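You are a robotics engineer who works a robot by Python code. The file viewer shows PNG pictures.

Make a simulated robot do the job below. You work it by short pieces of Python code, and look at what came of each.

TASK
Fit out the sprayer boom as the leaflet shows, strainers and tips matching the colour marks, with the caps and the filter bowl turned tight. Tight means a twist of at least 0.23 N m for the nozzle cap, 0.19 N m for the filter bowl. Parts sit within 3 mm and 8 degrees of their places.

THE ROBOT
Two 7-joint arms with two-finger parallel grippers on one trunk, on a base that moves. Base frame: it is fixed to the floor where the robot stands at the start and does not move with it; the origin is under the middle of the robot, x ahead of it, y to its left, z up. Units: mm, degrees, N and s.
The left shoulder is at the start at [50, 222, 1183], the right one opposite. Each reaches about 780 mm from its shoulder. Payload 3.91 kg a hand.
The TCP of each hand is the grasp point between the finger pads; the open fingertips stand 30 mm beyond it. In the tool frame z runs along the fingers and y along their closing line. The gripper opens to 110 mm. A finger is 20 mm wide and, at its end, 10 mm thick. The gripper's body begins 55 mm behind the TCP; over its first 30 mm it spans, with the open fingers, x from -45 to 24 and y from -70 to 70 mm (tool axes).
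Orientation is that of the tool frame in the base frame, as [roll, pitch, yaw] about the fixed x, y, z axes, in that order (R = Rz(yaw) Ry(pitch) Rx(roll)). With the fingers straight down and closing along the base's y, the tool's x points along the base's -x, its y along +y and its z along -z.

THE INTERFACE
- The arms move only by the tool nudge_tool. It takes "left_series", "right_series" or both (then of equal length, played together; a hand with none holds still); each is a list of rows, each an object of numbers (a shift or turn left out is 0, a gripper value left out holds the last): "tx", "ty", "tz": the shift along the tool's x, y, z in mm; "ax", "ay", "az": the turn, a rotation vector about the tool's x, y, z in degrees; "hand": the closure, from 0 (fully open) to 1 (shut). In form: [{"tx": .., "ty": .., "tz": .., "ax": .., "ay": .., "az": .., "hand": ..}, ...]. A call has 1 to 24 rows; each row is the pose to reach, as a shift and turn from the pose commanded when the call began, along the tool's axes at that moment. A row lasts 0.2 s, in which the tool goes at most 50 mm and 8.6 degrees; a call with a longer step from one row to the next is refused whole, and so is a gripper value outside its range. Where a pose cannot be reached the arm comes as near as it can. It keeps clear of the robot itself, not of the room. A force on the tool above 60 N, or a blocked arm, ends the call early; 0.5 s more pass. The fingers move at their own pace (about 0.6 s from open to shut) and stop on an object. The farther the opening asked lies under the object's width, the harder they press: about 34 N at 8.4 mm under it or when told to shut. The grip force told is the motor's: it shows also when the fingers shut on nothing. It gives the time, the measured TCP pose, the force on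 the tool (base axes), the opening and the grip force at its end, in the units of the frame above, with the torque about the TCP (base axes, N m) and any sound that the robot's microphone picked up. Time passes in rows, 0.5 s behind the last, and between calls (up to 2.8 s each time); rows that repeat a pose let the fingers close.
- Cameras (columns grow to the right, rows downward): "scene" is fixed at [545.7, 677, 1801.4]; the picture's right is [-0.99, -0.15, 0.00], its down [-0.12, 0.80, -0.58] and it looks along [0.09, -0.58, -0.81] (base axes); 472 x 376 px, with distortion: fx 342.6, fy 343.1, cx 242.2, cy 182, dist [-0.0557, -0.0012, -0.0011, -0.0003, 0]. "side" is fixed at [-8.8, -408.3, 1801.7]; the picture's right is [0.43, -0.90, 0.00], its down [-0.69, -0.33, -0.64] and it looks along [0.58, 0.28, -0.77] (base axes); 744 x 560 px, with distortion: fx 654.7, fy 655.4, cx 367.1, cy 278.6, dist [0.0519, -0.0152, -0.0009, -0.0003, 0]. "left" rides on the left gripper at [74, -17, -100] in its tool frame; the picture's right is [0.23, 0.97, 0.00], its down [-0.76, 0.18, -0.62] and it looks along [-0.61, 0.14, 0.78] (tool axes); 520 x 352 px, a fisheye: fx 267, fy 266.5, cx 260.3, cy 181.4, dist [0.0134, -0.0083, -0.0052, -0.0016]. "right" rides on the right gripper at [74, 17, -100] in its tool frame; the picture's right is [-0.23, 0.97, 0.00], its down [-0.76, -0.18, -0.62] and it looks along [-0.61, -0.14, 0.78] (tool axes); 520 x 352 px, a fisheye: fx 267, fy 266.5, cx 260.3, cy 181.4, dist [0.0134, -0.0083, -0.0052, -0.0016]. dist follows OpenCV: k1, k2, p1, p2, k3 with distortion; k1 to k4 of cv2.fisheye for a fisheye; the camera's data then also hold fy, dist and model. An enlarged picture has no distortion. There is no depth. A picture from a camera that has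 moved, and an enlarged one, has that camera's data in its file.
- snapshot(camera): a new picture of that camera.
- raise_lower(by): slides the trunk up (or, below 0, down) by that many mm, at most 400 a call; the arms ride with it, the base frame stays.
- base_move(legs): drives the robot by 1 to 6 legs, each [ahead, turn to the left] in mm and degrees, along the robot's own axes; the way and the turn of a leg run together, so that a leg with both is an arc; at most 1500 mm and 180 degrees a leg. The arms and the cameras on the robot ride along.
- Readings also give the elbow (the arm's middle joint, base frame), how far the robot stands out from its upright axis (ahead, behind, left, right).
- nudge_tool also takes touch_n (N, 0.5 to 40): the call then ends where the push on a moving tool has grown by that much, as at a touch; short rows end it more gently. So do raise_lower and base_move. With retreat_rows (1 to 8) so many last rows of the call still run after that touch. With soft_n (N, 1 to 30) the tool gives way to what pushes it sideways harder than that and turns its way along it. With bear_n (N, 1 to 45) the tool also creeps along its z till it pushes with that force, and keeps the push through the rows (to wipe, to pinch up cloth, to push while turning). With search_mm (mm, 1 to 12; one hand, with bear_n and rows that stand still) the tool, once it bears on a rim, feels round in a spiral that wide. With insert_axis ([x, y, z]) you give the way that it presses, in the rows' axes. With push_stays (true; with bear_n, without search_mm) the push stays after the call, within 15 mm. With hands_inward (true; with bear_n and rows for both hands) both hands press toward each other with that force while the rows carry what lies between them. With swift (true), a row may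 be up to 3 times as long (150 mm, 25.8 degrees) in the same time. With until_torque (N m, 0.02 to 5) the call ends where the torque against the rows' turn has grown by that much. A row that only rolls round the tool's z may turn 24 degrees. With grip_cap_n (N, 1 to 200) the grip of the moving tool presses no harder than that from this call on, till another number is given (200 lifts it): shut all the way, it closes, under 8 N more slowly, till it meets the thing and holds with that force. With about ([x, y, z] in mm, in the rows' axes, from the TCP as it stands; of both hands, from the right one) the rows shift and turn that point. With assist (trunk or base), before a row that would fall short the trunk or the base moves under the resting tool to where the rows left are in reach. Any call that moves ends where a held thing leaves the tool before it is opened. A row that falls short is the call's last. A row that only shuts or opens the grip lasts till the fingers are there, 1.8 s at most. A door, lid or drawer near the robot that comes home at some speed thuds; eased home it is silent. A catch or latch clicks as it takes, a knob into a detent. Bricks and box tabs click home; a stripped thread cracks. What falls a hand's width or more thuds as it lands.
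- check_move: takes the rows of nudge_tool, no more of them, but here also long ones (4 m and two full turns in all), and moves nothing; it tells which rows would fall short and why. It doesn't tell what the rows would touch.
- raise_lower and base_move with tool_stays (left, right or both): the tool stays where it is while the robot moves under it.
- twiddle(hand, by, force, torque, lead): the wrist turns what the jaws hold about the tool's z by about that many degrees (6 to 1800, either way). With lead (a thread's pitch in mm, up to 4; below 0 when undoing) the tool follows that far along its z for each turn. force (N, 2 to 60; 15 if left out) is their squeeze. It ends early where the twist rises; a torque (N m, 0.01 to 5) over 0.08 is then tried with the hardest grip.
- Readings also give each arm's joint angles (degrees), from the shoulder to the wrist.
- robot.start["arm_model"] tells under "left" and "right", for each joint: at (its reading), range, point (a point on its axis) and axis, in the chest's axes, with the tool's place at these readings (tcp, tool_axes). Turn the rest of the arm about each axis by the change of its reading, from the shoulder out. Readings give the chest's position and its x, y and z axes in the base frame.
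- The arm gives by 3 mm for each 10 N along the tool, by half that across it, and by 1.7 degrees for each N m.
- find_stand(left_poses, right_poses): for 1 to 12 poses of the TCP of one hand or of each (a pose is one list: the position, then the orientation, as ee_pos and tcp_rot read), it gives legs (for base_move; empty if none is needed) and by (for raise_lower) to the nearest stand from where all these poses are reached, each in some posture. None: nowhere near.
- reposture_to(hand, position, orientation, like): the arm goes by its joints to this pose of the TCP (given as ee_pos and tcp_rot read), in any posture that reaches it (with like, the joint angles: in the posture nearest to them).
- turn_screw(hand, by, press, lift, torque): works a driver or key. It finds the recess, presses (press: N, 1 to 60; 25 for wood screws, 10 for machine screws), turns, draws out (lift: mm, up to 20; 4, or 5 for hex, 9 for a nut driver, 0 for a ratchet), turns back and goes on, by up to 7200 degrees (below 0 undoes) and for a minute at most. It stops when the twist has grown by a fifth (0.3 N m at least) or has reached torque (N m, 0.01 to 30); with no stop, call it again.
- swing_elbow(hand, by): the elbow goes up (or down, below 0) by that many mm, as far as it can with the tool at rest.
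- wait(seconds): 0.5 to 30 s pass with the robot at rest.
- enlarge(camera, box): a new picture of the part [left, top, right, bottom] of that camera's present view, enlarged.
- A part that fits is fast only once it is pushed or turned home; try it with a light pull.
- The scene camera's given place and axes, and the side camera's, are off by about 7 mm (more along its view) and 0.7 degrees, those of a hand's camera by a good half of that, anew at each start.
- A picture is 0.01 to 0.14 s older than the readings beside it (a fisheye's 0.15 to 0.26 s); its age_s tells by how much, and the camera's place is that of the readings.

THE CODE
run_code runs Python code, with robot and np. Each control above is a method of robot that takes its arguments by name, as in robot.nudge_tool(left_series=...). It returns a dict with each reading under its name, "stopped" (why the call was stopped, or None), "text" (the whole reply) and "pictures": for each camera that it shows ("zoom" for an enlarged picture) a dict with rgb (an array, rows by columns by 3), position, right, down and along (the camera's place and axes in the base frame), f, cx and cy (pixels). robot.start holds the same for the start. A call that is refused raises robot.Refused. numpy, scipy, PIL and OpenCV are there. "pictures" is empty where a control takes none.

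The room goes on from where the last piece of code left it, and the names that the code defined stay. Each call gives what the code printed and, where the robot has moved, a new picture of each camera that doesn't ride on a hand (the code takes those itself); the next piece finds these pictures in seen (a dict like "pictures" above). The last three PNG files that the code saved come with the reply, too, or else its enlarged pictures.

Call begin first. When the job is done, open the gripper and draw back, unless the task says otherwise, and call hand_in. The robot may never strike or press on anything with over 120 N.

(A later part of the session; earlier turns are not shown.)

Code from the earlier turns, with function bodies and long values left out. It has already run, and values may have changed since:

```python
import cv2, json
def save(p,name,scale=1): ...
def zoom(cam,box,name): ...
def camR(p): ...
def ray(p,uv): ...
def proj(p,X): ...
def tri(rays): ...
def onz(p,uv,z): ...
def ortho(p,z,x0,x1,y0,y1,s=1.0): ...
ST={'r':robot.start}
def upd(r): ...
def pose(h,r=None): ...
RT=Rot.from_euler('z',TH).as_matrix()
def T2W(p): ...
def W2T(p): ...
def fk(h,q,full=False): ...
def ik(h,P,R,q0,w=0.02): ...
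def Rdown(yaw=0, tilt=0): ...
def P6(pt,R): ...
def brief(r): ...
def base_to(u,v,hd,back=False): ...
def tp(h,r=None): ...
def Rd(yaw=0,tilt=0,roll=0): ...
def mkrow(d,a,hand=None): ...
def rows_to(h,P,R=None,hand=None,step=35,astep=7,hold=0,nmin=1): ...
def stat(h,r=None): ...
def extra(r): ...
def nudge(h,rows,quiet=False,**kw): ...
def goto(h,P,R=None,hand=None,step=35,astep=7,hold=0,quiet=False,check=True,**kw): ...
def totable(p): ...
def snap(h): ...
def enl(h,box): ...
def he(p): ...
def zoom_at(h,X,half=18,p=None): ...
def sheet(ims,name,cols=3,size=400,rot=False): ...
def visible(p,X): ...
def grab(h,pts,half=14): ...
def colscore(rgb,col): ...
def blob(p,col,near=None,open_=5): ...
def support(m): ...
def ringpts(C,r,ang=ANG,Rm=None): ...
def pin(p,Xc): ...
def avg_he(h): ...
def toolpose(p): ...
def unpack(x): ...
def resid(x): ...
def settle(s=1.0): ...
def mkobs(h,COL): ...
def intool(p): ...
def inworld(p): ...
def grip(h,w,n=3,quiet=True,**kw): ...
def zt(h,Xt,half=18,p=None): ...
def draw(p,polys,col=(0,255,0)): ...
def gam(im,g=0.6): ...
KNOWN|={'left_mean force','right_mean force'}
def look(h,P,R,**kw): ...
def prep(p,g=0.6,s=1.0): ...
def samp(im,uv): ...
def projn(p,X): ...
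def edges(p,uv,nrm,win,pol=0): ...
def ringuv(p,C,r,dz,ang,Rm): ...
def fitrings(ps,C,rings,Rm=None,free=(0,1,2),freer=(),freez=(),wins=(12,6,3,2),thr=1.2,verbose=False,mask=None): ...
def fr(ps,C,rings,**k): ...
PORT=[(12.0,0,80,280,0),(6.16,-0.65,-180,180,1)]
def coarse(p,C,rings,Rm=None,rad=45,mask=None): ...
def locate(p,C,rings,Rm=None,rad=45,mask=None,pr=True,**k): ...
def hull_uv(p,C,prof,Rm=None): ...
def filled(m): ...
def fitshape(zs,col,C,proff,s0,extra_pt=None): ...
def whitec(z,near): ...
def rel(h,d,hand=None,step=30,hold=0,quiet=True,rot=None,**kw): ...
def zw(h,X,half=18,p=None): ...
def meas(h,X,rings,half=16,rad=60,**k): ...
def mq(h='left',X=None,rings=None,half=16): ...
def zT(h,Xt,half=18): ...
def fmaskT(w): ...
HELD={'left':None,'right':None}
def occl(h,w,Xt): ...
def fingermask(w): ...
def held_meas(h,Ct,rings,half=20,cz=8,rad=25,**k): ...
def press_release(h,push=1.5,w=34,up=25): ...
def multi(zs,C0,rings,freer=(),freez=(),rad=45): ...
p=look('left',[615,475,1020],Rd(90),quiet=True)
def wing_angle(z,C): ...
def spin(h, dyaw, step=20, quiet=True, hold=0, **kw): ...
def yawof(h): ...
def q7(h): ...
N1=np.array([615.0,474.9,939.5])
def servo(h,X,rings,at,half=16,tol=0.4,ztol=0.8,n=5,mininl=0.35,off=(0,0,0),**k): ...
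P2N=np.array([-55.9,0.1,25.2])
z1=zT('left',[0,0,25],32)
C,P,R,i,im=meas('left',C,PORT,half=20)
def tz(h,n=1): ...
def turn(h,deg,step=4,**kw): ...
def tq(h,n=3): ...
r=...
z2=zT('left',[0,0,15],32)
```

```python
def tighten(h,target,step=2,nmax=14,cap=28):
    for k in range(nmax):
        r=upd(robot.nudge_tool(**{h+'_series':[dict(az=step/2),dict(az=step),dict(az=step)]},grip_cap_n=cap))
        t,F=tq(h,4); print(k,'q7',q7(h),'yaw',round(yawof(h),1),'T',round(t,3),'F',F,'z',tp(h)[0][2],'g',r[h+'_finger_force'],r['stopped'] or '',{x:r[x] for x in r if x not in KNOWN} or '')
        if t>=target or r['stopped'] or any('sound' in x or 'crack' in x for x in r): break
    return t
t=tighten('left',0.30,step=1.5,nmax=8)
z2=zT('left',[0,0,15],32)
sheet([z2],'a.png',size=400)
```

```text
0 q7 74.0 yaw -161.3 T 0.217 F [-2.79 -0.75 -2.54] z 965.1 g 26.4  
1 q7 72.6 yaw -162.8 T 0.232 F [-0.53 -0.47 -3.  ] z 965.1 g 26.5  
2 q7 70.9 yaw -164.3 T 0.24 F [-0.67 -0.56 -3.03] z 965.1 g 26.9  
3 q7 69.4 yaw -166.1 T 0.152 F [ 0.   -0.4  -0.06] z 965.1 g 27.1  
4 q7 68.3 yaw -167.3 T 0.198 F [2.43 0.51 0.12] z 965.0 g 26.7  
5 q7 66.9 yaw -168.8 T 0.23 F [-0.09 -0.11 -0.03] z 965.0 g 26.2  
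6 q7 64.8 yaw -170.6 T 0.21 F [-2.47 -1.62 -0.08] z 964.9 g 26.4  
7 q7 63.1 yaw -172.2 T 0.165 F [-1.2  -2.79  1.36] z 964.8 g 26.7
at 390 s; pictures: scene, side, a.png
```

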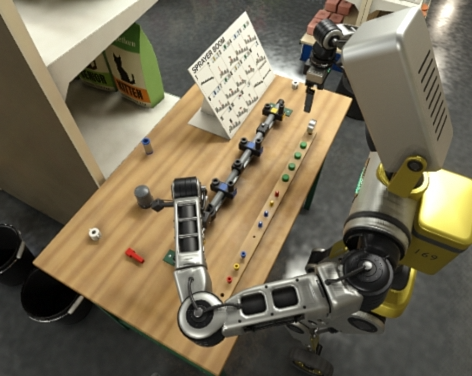

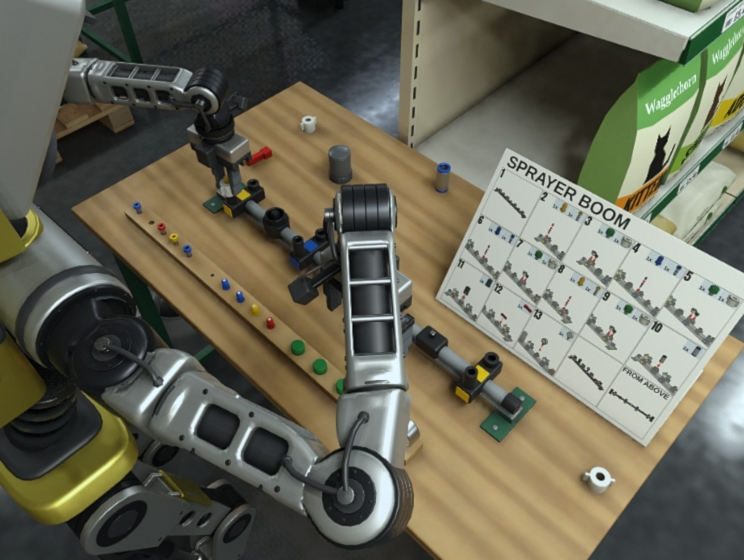

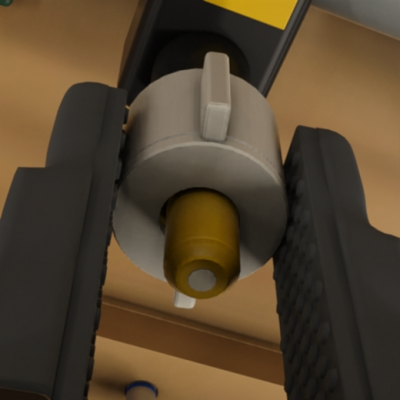

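```python
def wingT(h,Ct,span=35):
    z=zT(h,np.array(Ct)+[14,0,6],16)
    a=np.radians(np.arange(-span,span+0.1,0.25)); im=prep(z,0.6,1.0)
    prof=np.mean([samp(im,projn(z,ringpts(np.array(Ct)+[0,0,3.2],r,a))).sum(1) for r in (17,18,19)],0)
    return z,prof,np.degrees(a)
grip('left',38,n=3,grip_cap_n=200); settle()
C,P,R,i,im=meas('left',tp('left')[0]-[0,0,10.7],[(6.51,0,-100,100,0),(14.66,-0.34,90,270,0),(14.66,-25,-65,65,0)],half=30,rad=20)
grip('left',0,n=5,grip_cap_n=200,quiet=False); print(tq('left'))
zA=zT('left',[0,0,15],32)
r=turn('left',12,step=0.5,until_torque=0.30); print(tq('left'))
zB=zT('left',[0,0,15],32)
sheet([im,zA,zB],'a.png',size=420)
```

```text
meas [615.4  475.93 954.05] tool [-0.77  1.18  9.54] {'inl': 0.5, 'med': 0.13}
left P=[617.79 475.2  963.9 ] yaw=-171.7 tilt=-0.2 roll=-0.2 F=[ 1.8  -1.93 -0.7 ] T=[-0.1  -0.02 -0.02] w=28.7 g=33.7 q=[80, 41, -84, 98, -98, 91, 64] stop=None
(-0.02, array([ 0.49, -2.17,  0.17]))
  turned 3.7 q7=59.8 P=[615.73 475.04 963.2 ] F=[-0.16 -0.16  0.9 ] Tz=0.0 g=34.3 w=28.4 stop=stopped in row 9 (left hand): the torque grew by the amount asked; the commanded pose is now the measured one
(-0.05666666666666667, array([-0.17, -0.23, -0.19]))
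at 399 s; pictures: scene, side, a.png
```

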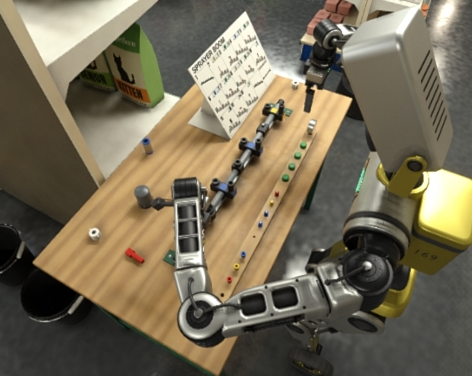

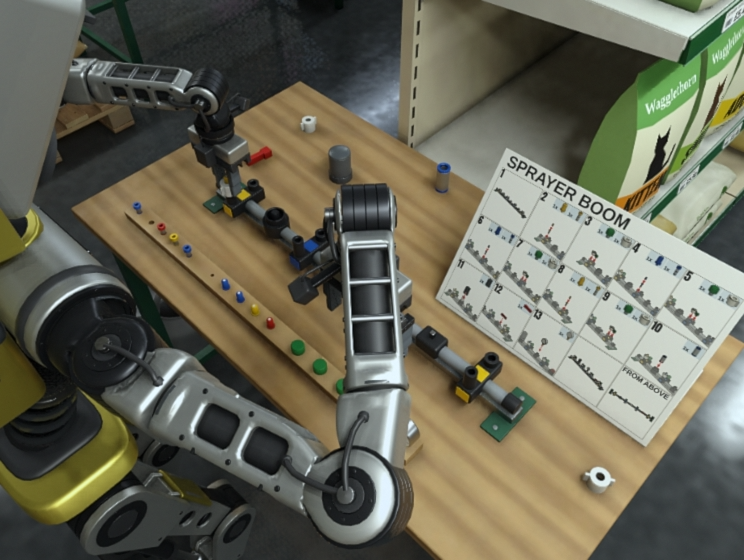

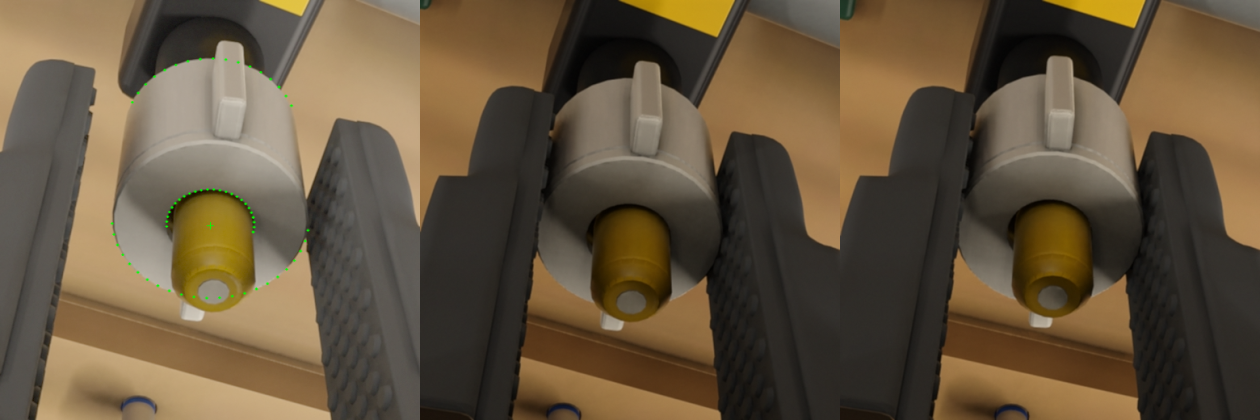

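```python
def wing_edges(h,Ct):
    z=zT(h,np.array(Ct)+[12,0,4],16)
    Cc=np.array(Ct,float)
    ys=np.arange(-12,12,0.05); im=prep(z,0.6,1.0)
    out=[]
    for x in (17.5,19):
        v=samp(im,projn(z,np.c_[np.full(len(ys),Cc[0]+x),ys+Cc[1],np.full(len(ys),Cc[2]+3.2)])).sum(1); out.append(v)
    return z,ys,np.mean(out,0)
print(tq('left')); y0=yawof('left')
zA=zT('left',[8,0,15],22)
r=turn('left',12,step=1,until_torque=0.38); print(tq('left'), yawof('left')-y0)
zB=zT('left',[8,0,15],22)
sheet([gam(zA['rgb']),gam(zB['rgb'])],'a.png',size=520)
```

```text
(-0.049999999999999996, array([-0.15, -0.37,  0.13]))
  turned 2.4 q7=57.4 P=[616.18 474.98 963.2 ] F=[ 0.32 -0.63 -0.3 ] Tz=0.0 g=33.8 w=28.6 stop=stopped in row 4 (left hand): the torque grew by the amount asked; the commanded pose is now the measured one
(0.013333333333333334, array([-0.03,  0.23,  0.09])) -2.299999999999983
at 404 s; pictures: scene, side, a.png
```

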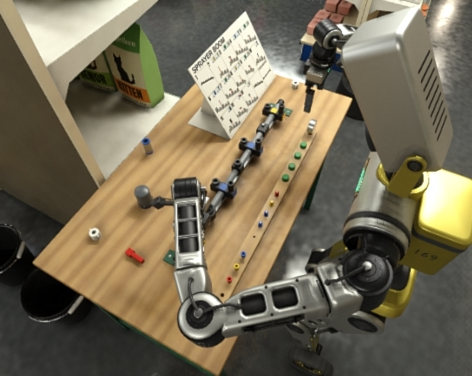

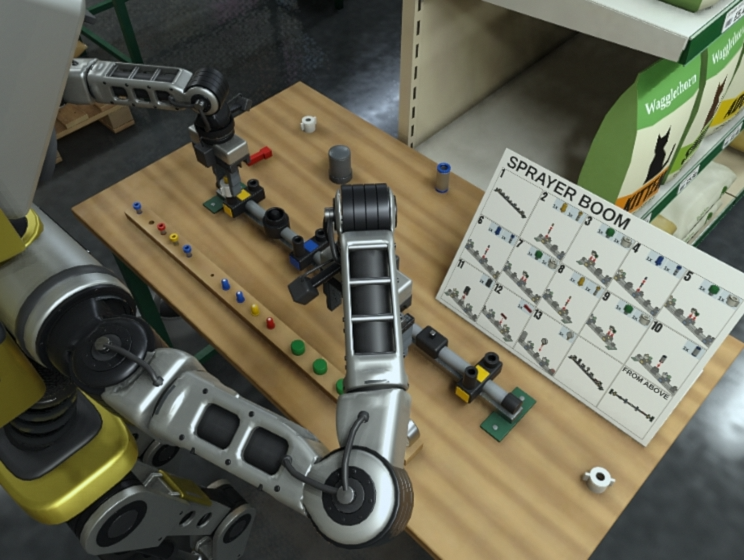

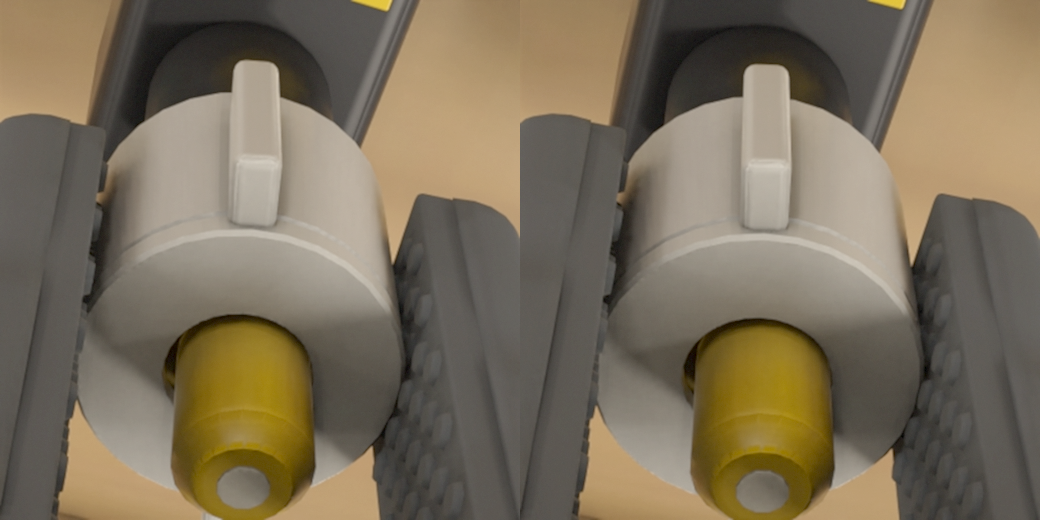

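```python
grip('left',50,n=3); HELD['left']=None
rel('left',[0,0,50],step=10,hold=1); settle()
CAP2=[(14.66,-0.34,60,300,0),(14.66,-25,-65,65,0),(6.51,0,-80,80,0)]
def check_stack(h,N,yaws=()):
    ims=[];rs=[];rc=[]
    for y in (None,)+tuple(yaws):
        if y is not None: spin(h,y,hold=1); settle()
        z=zw(h,N+[0,0,12],32)
        Cc,r_,i,im=locate(z,N+[0,0,14.6],CAP2,pr=False); ims.append(im[0])
        Td,r_,i2,im=locate(z,Cc+[0,0,14],[(2.16,0,-180,180,0),(5.88,-2.85,100,260,0)],pr=False,rad=25)
        rs.append((z['position'],(Td-z['position'])/np.linalg.norm(Td-z['position']))); rc.append(Cc); print('  cap',Cc,i)
    if len(rs)>1:
        X,e=tri(rs); print('tip top',X,e,'rel. to cap',X-np.mean(rc,0))
    return ims
ims=check_stack('left',N1,(-90,-90))
stat('left'); sheet(ims,'a.png',size=400)
```

```text
cap [615.37 474.51 954.96] {'inl': 0.75, 'med': 0.17}
  cap [615.72 473.63 954.57] {'inl': 0.75, 'med': 0.2}
  cap [614.13 474.46 954.64] {'inl': 0.72, 'med': 0.12}
tip top [614.78 473.84 968.16] [0.42 0.55 0.33] rel. to cap [-0.29 -0.36 13.43]
left P=[ 615.86  474.98 1013.9 ] yaw=2.3 tilt=0.3 roll=-0.2 F=[ 0.89 -0.13 -0.6 ] T=[-0.01 -0.    0.  ] w=50.4 g=0.0 q=[86, 41, -82, 98, -93, 95, -122] stop=None
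at 412 s; pictures: scene, side, a.png
```

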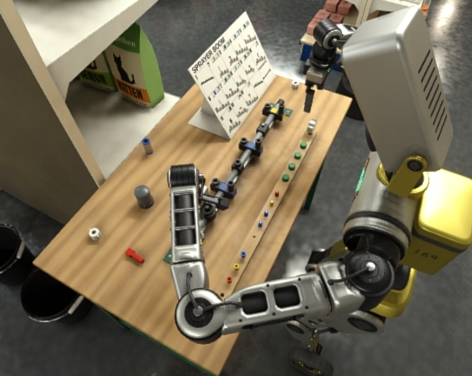

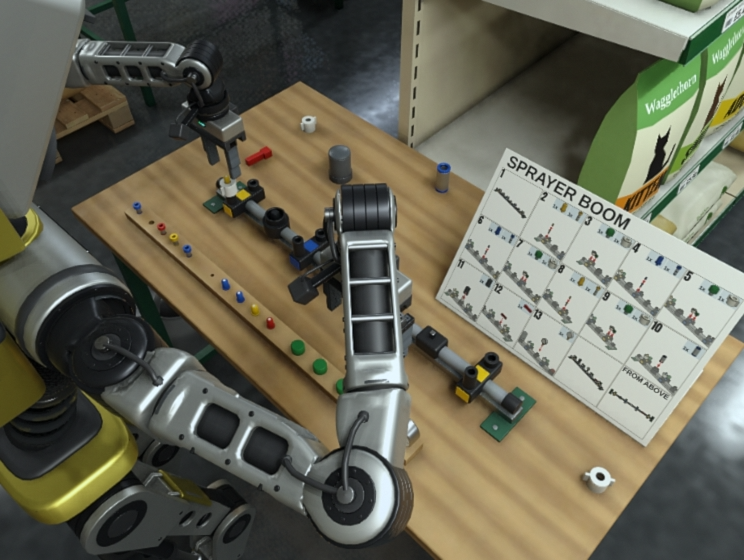

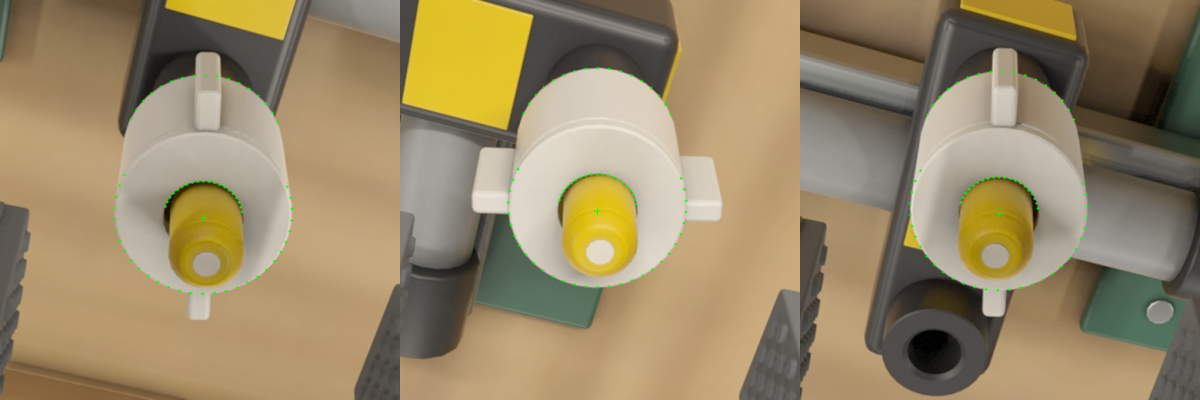

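```python
goto('right',[640,-270,1020],Rd(0,15),hold=1); settle()
p=snap('right'); save(p,'a.png',1.3)
def leafpt(v,s): return np.array([752+145*s,v,850+260*s])
z1=zoom_at('right',leafpt(-332,0.16),48,p); z2=zoom_at('right',leafpt(-250,0.16),48,p)
sheet([z1,z2],'b.png',size=650,rot=True)
```

```text
Traceback (most recent call last):
  File "code54", line 2, in <module>
    goto('right',[640,-270,1020],Rd(0,15),hold=1); settle()
    ~~~~^^^^^^^^^^^^^^^^^^^^^^^^^^^^^^^^^^^^^^^^^
  File "code12", line 36, in goto
    if 'every row is in reach' not in t: raise RuntimeError('reach: '+t)
                                         ^^^^^^^^^^^^^^^^^^^^^^^^^^^^^^^
RuntimeError: reach: right hand would fall short: row 7, 8, 9, 10 (row 7: joint 7 at its end (1 is at the shoulder); short by 14.0 mm and 1.0 degrees; another posture of the arm reaches the last pose; with assist the robot looks for a place from which the rows are in reach)
at 412 s; pictures: scene, side
```

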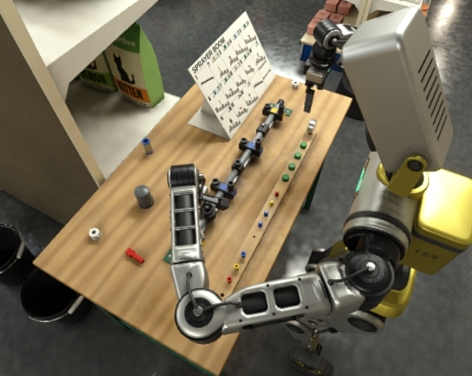

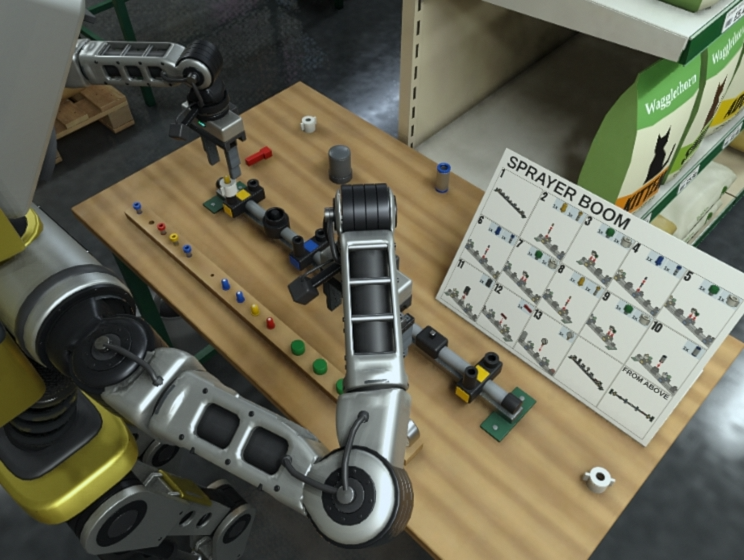

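```python
goto('right',[660,-235,1010],Rd(-35,20),hold=1); settle()
p=snap('right'); save(p,'a.png',1.3)
def leafpt(v,s): return np.array([752+145*s,v,850+260*s])
z1=zoom_at('right',leafpt(-332,0.16),48,p); z2=zoom_at('right',leafpt(-250,0.16),48,p)
sheet([z1,z2],'b.png',size=650,rot=True)
```

```text
right P=[ 657.45 -233.94 1012.1 ] yaw=-34.8 tilt=19.9 roll=0.3 F=[ 0.47  0.47 -0.1 ] T=[-0.01 -0.01  0.03] w=110.0 g=0.1 q=[83, 75, -82, 80, -105, 76, -138] stop=None
at 415 s; pictures: scene, side, a.png, b.png
```

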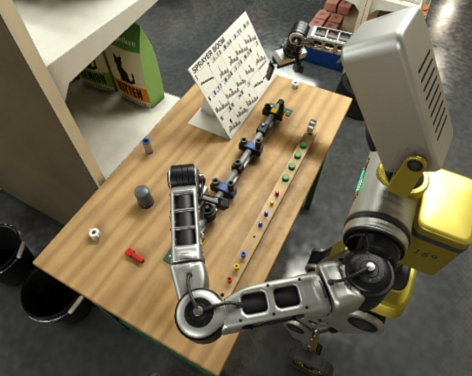

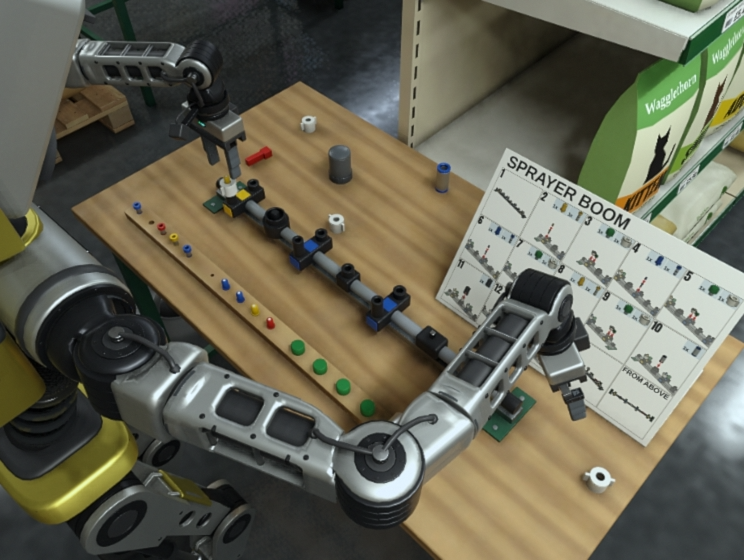

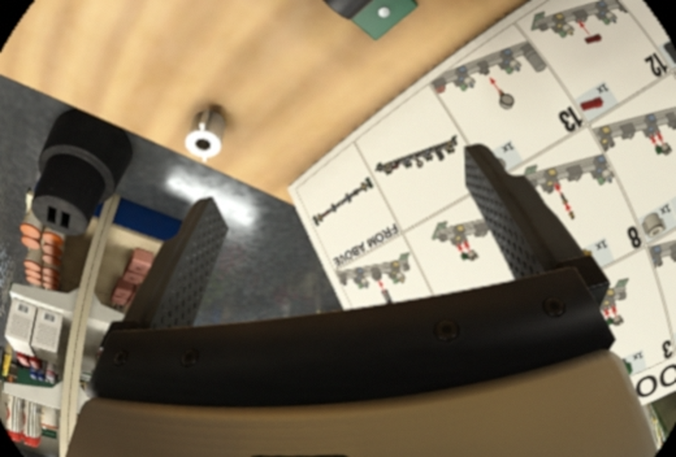

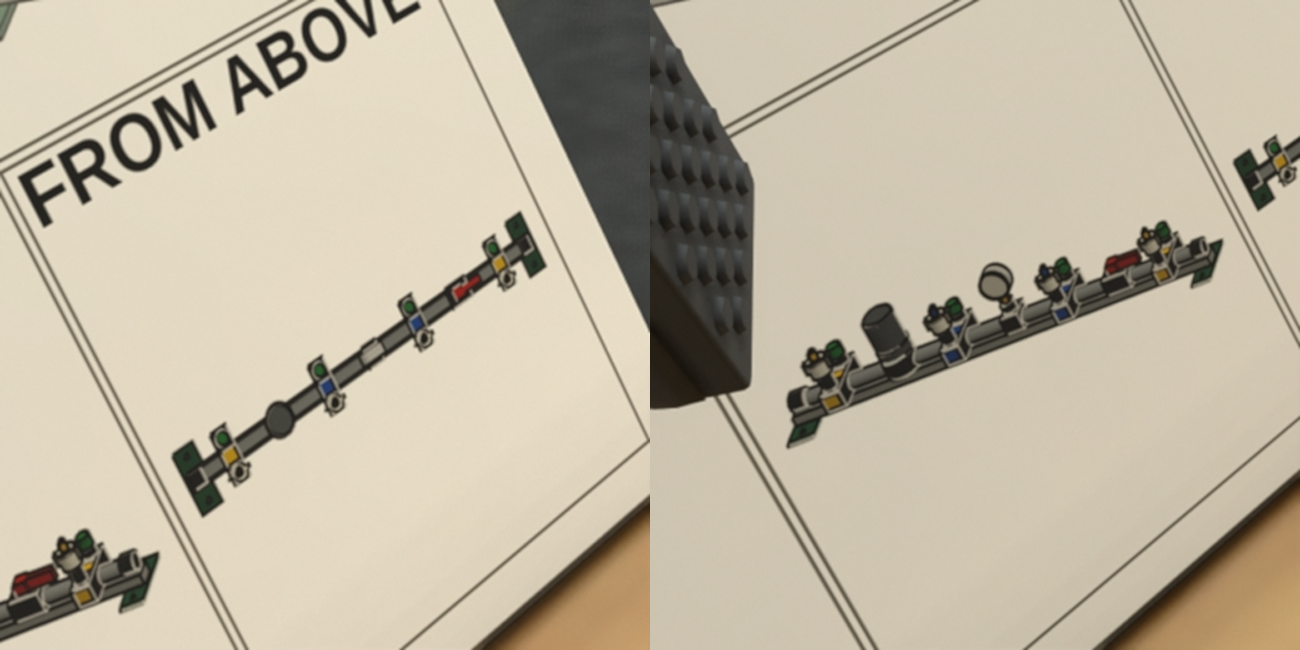

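```python
goto('right',[660,-130,1010],Rd(-20,20),hold=1); settle()
p=snap('right')
z1=zoom_at('right',leafpt(-85,0.16),44,p); z2=zoom_at('right',leafpt(-167,0.16),44,p)
sheet([z1,z2],'b.png',size=650,rot=True)
```

```text
right P=[ 662.54 -131.39 1010.6 ] yaw=-19.8 tilt=20.0 roll=-0.5 F=[0.  0.  0.5] T=[ 0.03  0.01 -0.02] w=110.0 g=0.1 q=[81, 72, -81, 94, -107, 76, -135] stop=None
at 418 s; pictures: scene, side, b.png
```

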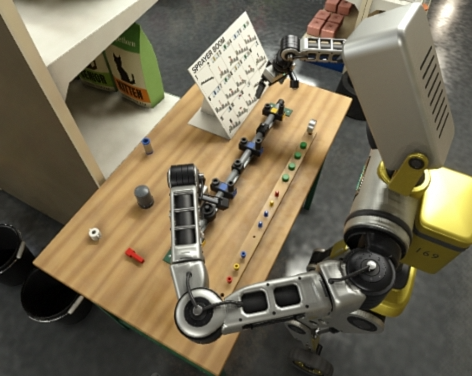

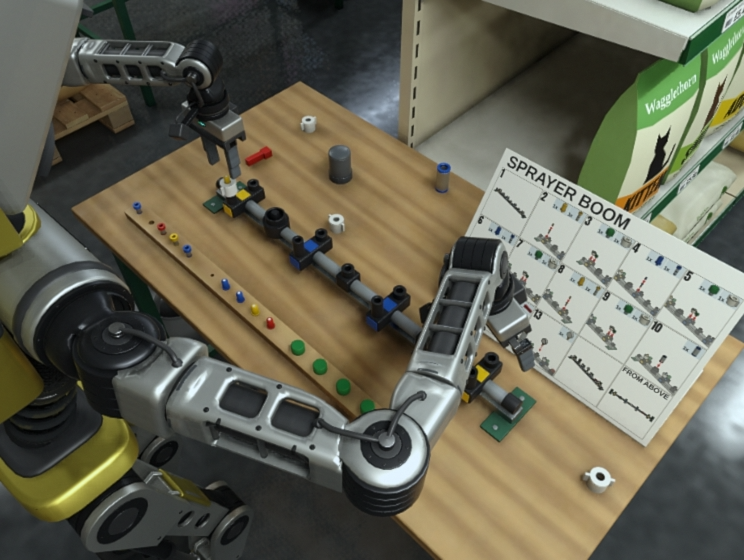

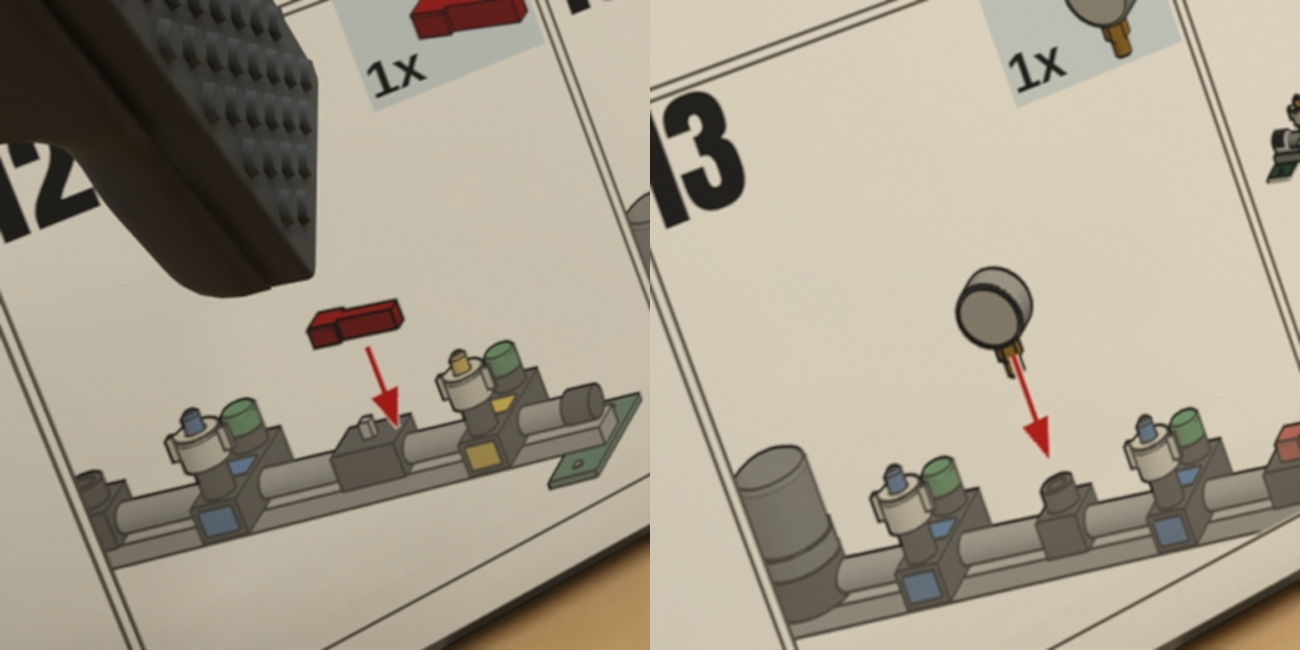

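```python
goto('right',[520,-30,1080],Rd(0),quiet=True)
z=zw('left',N1+[0,0,12],32); wa=wing_angle(z,locate(z,N1+[0,0,15],CAP2,pr=False)[0]); print('wing',wa)
goto('left',N1+[0,0,15+50],Rd(wa),hold=1,quiet=True); settle()
C,im,d=servo('left',N1+[0,0,15],CAP2,[0,0,50],half=30,n=2)
rel('left',d*[0.5,0.5,1]+[0,0,-39],step=5,hold=1,touch_n=5,quiet=False); settle()
C,im,d=servo('left',C,CAP2,[0,0,11],half=30,tol=0.4,ztol=1.0,n=6,rad=30)
grip('left',0,n=5,quiet=False); z0=tp('left')[0][2]
for k in range(4):
    r=nudge('left',[dict(az=-26*j/8,tz=-0.75*j/8) for j in range(1,9)]+[dict(az=-26,tz=-0.75)])
settle(); print(tq('left'))
sheet([im,zT('left',[0,0,15],32)],'a.png',size=420)
```

```text
wing 13
  meas [614.49 474.38 954.22] tool [ 1.27 -1.4  49.9 ] {'inl': 0.68, 'med': 0.21}
  meas [614.53 474.64 954.37] tool [ 0.17  0.46 49.96] {'inl': 0.7, 'med': 0.24}
  left over [-0.22  0.51  0.04]
left P=[614.5 475.9 965.5] yaw=12.7 tilt=0.2 roll=0.2 F=[-0.03 -0.85  0.8 ] T=[ 0.02 -0.02  0.05] w=50.4 g=0.1 q=[80, 41, -85, 98, -98, 90, -112] stop=None
  meas [614.18 474.6  954.49] tool [ 0.39 -0.23 11.72] {'inl': 0.7, 'med': 0.15}
  meas [613.89 474.7  954.47] tool [-0.13  0.1  11.37] {'inl': 0.68, 'med': 0.19}
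  left over [ 0.06  0.04 -0.37]
left P=[613.11 473.43 967.2 ] yaw=12.6 tilt=0.2 roll=0.2 F=[-1.01  1.14  0.  ] T=[0.01 0.03 0.  ] w=28.3 g=33.9 q=[80, 41, -85, 98, -98, 90, -112] stop=None
left P=[613.42 474.06 965.2 ] yaw=38.8 tilt=0.2 roll=0.3 F=[-0.92  0.54  3.1 ] T=[-0.01  0.01 -0.08] w=28.3 g=34.1 q=[79, 40, -84, 98, -98, 91, -86] stop=None
left P=[613.93 473.81 965.7 ] yaw=64.7 tilt=0.3 roll=0.2 F=[ 2.05 -2.69  1.2 ] T=[ 0.    0.09 -0.05] w=28.3 g=34.2 q=[78, 40, -82, 98, -99, 91, -60] stop=None
left P=[615.98 473.02 966.6 ] yaw=90.8 tilt=-0.0 roll=0.3 F=[ 4.27 -1.74  1.8 ] T=[ 0.01  0.2  -0.04] w=28.3 g=33.6 q=[77, 40, -81, 98, -100, 92, -34] stop=None
left P=[615.98 473.02 967.  ] yaw=116.6 tilt=0.1 roll=-0.3 F=[ 1.45 -0.25  1.1 ] T=[ 0.02 -0.03  0.01] w=28.3 g=33.6 q=[78, 40, -81, 98, -100, 92, -8] stop=None
(0.0033333333333333335, array([ 0.29,  0.07, -0.04]))
at 440 s; pictures: scene, side, a.png
```

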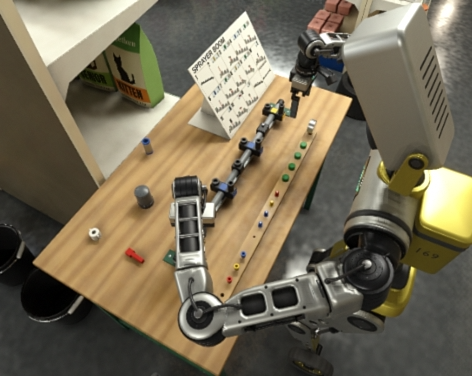

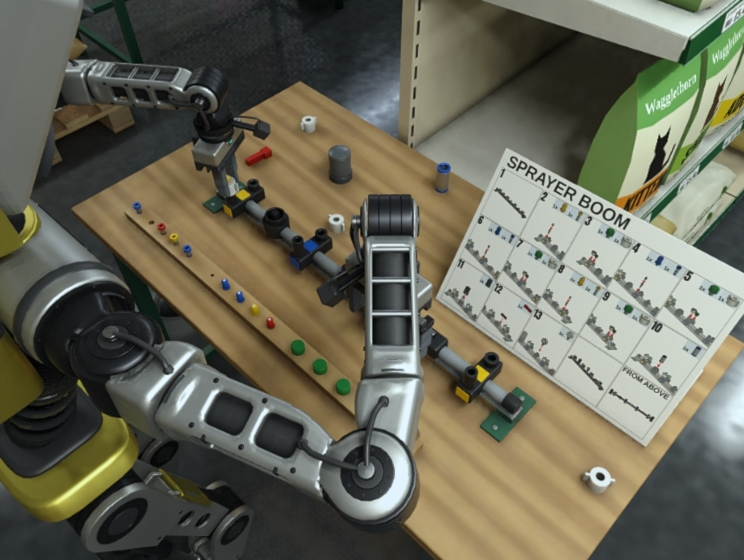

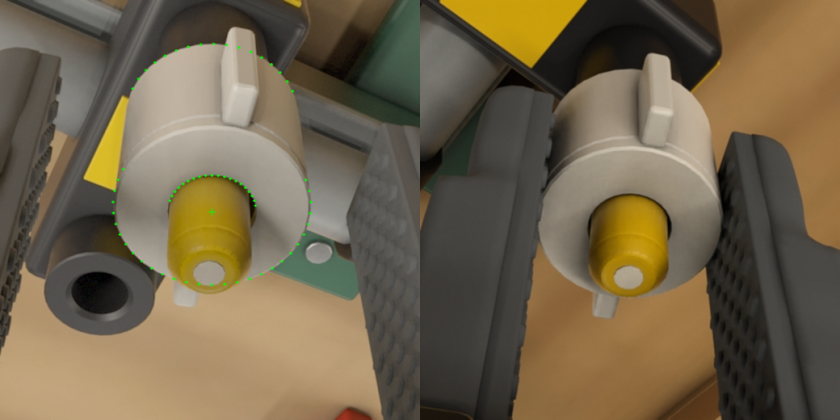

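```python
r=rel('left',[0,0,6],step=1,touch_n=4,quiet=False)
assert not r['stopped']
spin('left',(180-yawof('left'))%360,step=8,hold=1,quiet=False); settle()
r=nudge('left',[dict(tz=0)]*6,bear_n=6); print(tq('left',1)); z1=zT('left',[0,0,15],32)
def cap_home(h,free=66,target=0.36):
    y0=yawof(h)
    r=turn(h,free,step=4,bear_n=5,until_torque=0.2)
    for k in range(4):
        r=turn(h,24,step=1.2,bear_n=4,until_torque=target-max(0,ST['r'][h+'_torque'][2]-0.03))
        if r['stopped']: break
    print('  total turn',(y0-yawof(h))%360,'yaw',yawof(h),tq(h))
cap_home('left')
sheet([z1,zT('left',[0,0,15],32)],'a.png',size=420)
```

```text
left P=[614.88 474.12 973.  ] yaw=116.5 tilt=0.1 roll=-0.4 F=[ 2.94  0.35 -1.2 ] T=[ 0.04 -0.08  0.02] w=28.3 g=33.8 q=[78, 40, -81, 98, -99, 92, -8] stop=None
left P=[615.16 474.54 974.4 ] yaw=-179.5 tilt=-0.5 roll=-0.4 F=[ 4.65  1.23 -0.7 ] T=[ 0.03 -0.13 -0.03] w=28.3 g=33.9 q=[76, 40, -77, 98, -101, 95, 56] stop=None
left P=[615.38 474.5  967.8 ] yaw=-179.7 tilt=-0.3 roll=-0.2 F=[3.26 1.29 6.  ] T=[-0.01 -0.   -0.04] w=28.3 g=34.5 q=[75, 40, -78, 98, -102, 94, 55] stop=None
(-0.02, array([3.89, 2.93, 5.74]))
  turned 65.1 q7=-9.8 P=[616.52 473.3  965.5 ] F=[ 2.66 -0.06  5.3 ] Tz=0.07 g=33.7 w=28.3 stop=
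  turned 23.3 q7=-33.1 P=[615.1  472.51 965.8 ] F=[ 3.13 -0.54  3.  ] Tz=0.28 g=33.6 w=28.3 stop=
  turned 12.3 q7=-45.4 P=[614.97 472.89 965.5 ] F=[ 0.57 -0.13 -0.7 ] Tz=-0.01 g=33.8 w=28.1 stop=stopped in row 11 (left hand): the torque grew by the amount asked; the commanded pose is now the measured one
  total turn 101.39999999999998 yaw 78.9 (-0.02666666666666667, array([0.5 , 0.15, 0.07]))
at 459 s; pictures: scene, side, a.png
```

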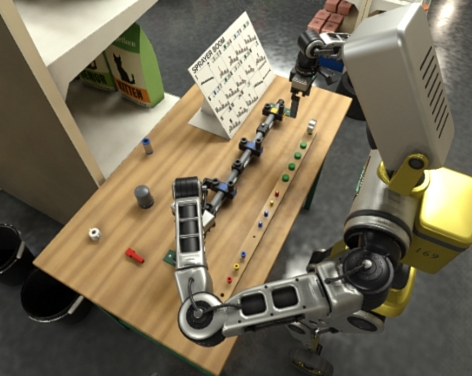

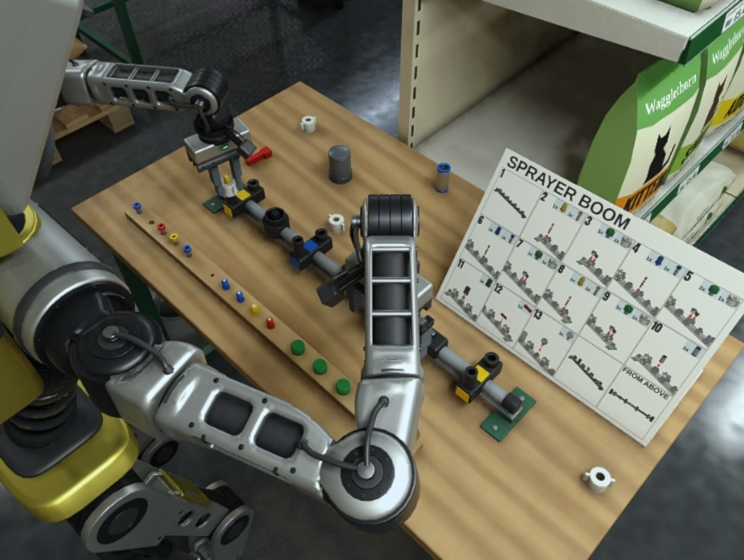

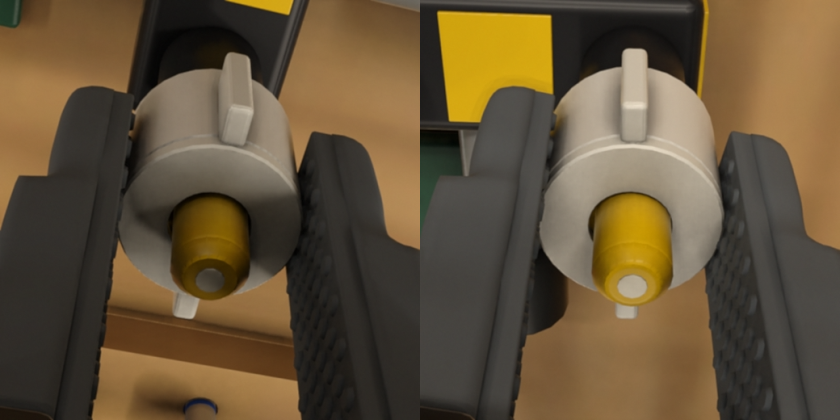

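```python
grip('left',50,n=3); HELD['left']=None
rel('left',[0,0,50],step=10,hold=1); settle()
z=zw('left',N1+[0,0,12],32); Cc,r_,i,im=locate(z,N1+[0,0,15],CAP2); print('wing',wing_angle(z,Cc))
goto('left',[560,440,1040],Rd(0),quiet=True)
goto('right',[480,-130,1090],Rd(-20),quiet=True)
p=look('left',[470,150,970],Rd(-20))
save(p,'b.png',1.3)
pw=inworld(p)
GV=[]
m=(colscore(p['rgb'],'g')>0).astype(np.uint8); n,lab,st,cen=cv2.connectedComponentsWithStats(m)
for k in range(1,n):
    if st[k,4]>60: print(st[k],onz(pw,cen[k],880))
sheet([im[0]],'a.png',size=400)
```

```text
[615.55 474.04 953.69] [(14.66, -0.34), (14.66, -25.0), (6.51, 0.0)] {'inl': 0.78, 'med': 0.14}
wing 90
left P=[469.59 147.68 972.7 ] yaw=-20.0 tilt=-0.2 roll=0.1 F=[ 0.13 -0.06 -0.7 ] T=[-0.03  0.03 -0.01] w=50.7 g=0.1 q=[80, -13, -89, 86, -100, 93, -102] stop=None
[232 106  28  30 663] [479.79 135.14 880.  ]
[170 115  26  24 276] [474.49  85.24 880.  ]
[117 126  24  21 252] [474.97  31.96 880.  ]
[ 76 136  19  21 192] [476.21 -20.81 880.  ]
[483 329  20  14 104] [1994.01 1456.17  880.  ]
at 470 s; pictures: scene, side, b.png, a.png
```

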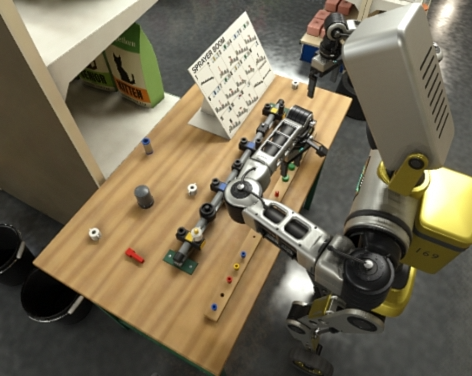

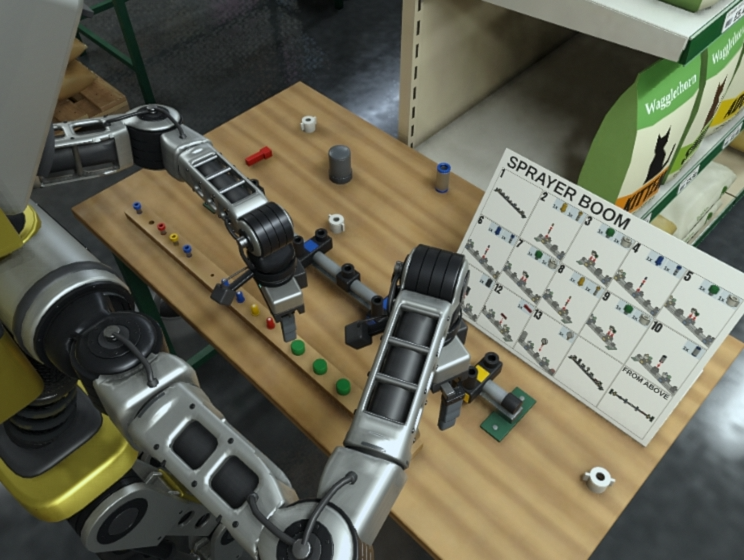

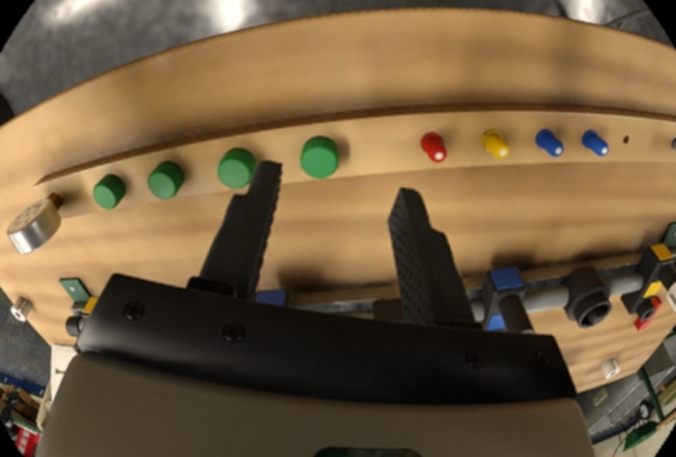

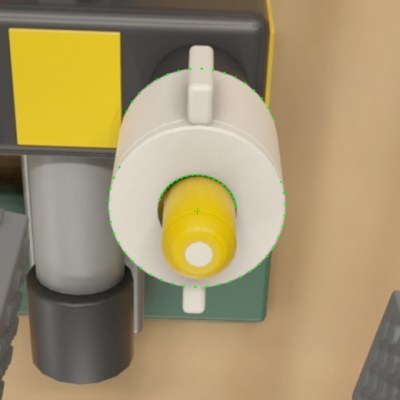

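```python
G0=np.array([481,135,885.]); ZG=[]
for P,yaw in [([481,140,945],-20),([440,150,935],0),([481,140,945],80),([481,150,945],170),([481,170,935],260)]:
    spin('left',yaw-(yawof('left')+90)%360+90 if False else ((yaw+90)-((yawof('left')+90)%360)),hold=1); settle(0.5)
    p=look('left',P,Rd(yaw),quiet=True); ZG.append(zw('left',G0-[0,0,5],24,p))
G0,sG=fitshape(ZG,'g',G0,lambda s:[(s[0]-s[2],0),(s[0],-s[2]),(s[0],-s[1])],np.array([12.5,14,1.5]))
stat('left'); sheet([gam(z['rgb']) for z in ZG],'a.png',size=380)
```

```text
[481.21 135.57 884.15] [11.48 14.95  0.55] rms 2.465116712219213
left P=[481.37 171.51 935.8 ] yaw=-99.9 tilt=-0.2 roll=-0.1 F=[ 0.57 -0.76 -0.1 ] T=[ 0.01 -0.02  0.  ] w=50.7 g=0.1 q=[65, -9, -81, 87, -116, 101, 171] stop=None
at 487 s; pictures: scene, side, a.png
```

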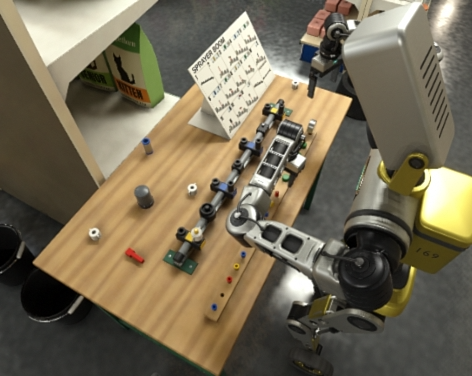

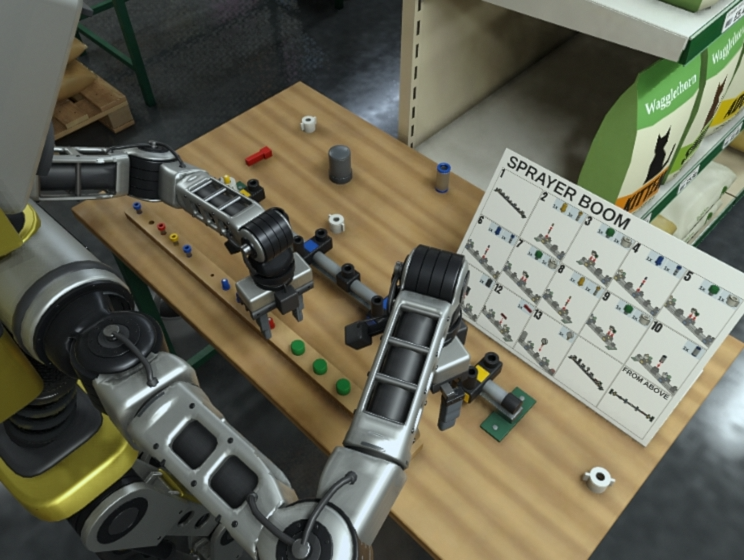

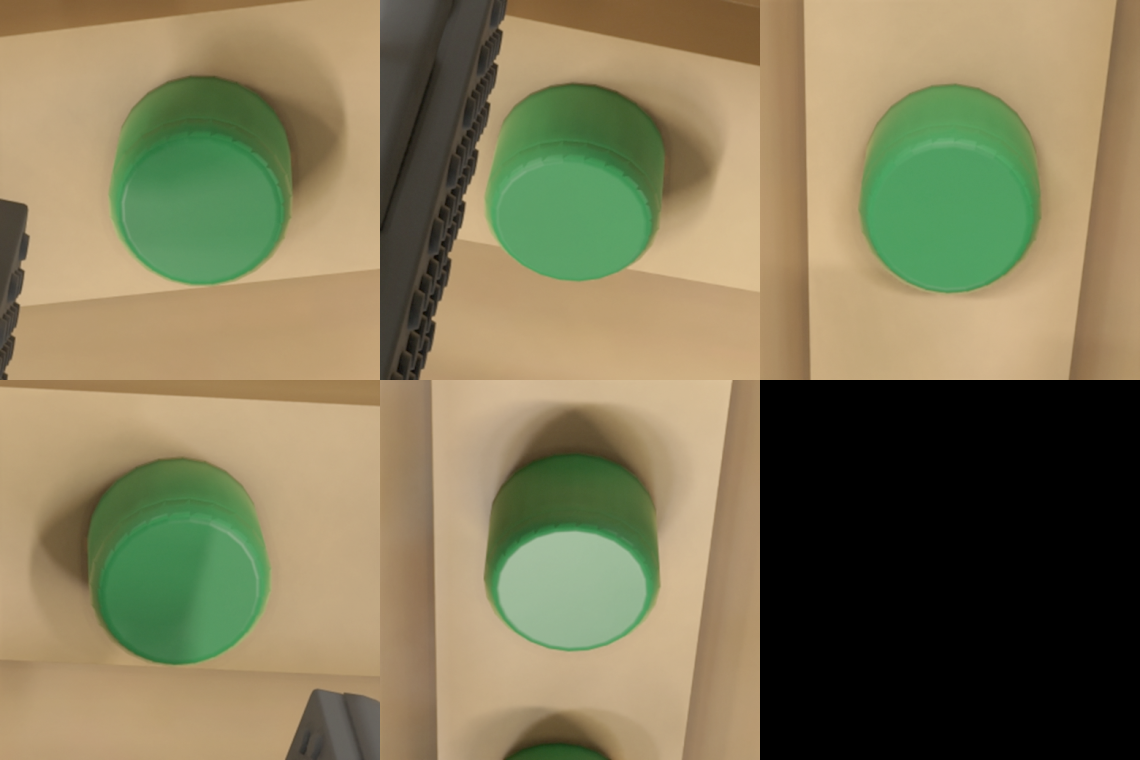

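```python
GR=[(10.4,0,150,210,0),(11.8,-2.2,85,125,0),(11.8,-2.2,235,275,0),(11.8,-16,-80,80,0)]
C,r_,i,im=locate(ZG[4],[481.2,135.6,885.1],[(10.3,0,-180,180,0)],freer=(0,),free=(0,1),rad=15)
ims=[]
for z in ZG:
    C,r_,i,im=fr(z,locate(z,[481.2,135.6,885.1],GR,pr=False)[0]*[1,1,0]+[0,0,885.1],GR,free=(0,1),freer=(0,1,2,3),wins=(10,6,4,2)); ims+=im
sheet(ims,'a.png',size=330)
```

```text
[481.32 132.6  881.88] [(10.43, 0.0)] {'inl': 0.44, 'med': 0.29}
[480.86 136.12 885.1 ] [(10.45, 0.0), (11.61, -2.2), (11.7, -2.2), (11.92, -16.0)] {'inl': 0.6, 'med': 0.13}
[482.38 135.24 885.1 ] [(10.37, 0.0), (11.72, -2.2), (11.94, -2.2), (11.9, -16.0)] {'inl': 0.59, 'med': 0.15}
[481.   135.86 885.1 ] [(10.41, 0.0), (11.68, -2.2), (11.84, -2.2), (11.99, -16.0)] {'inl': 0.68, 'med': 0.15}
[481.31 135.88 885.1 ] [(10.41, 0.0), (11.61, -2.2), (11.68, -2.2), (11.86, -16.0)] {'inl': 0.53, 'med': 0.12}
[481.28 135.03 885.1 ] [(10.11, 0.0), (11.86, -2.2), (11.85, -2.2), (12.04, -16.0)] {'inl': 0.63, 'med': 0.17}
at 487 s; pictures: a.png
```

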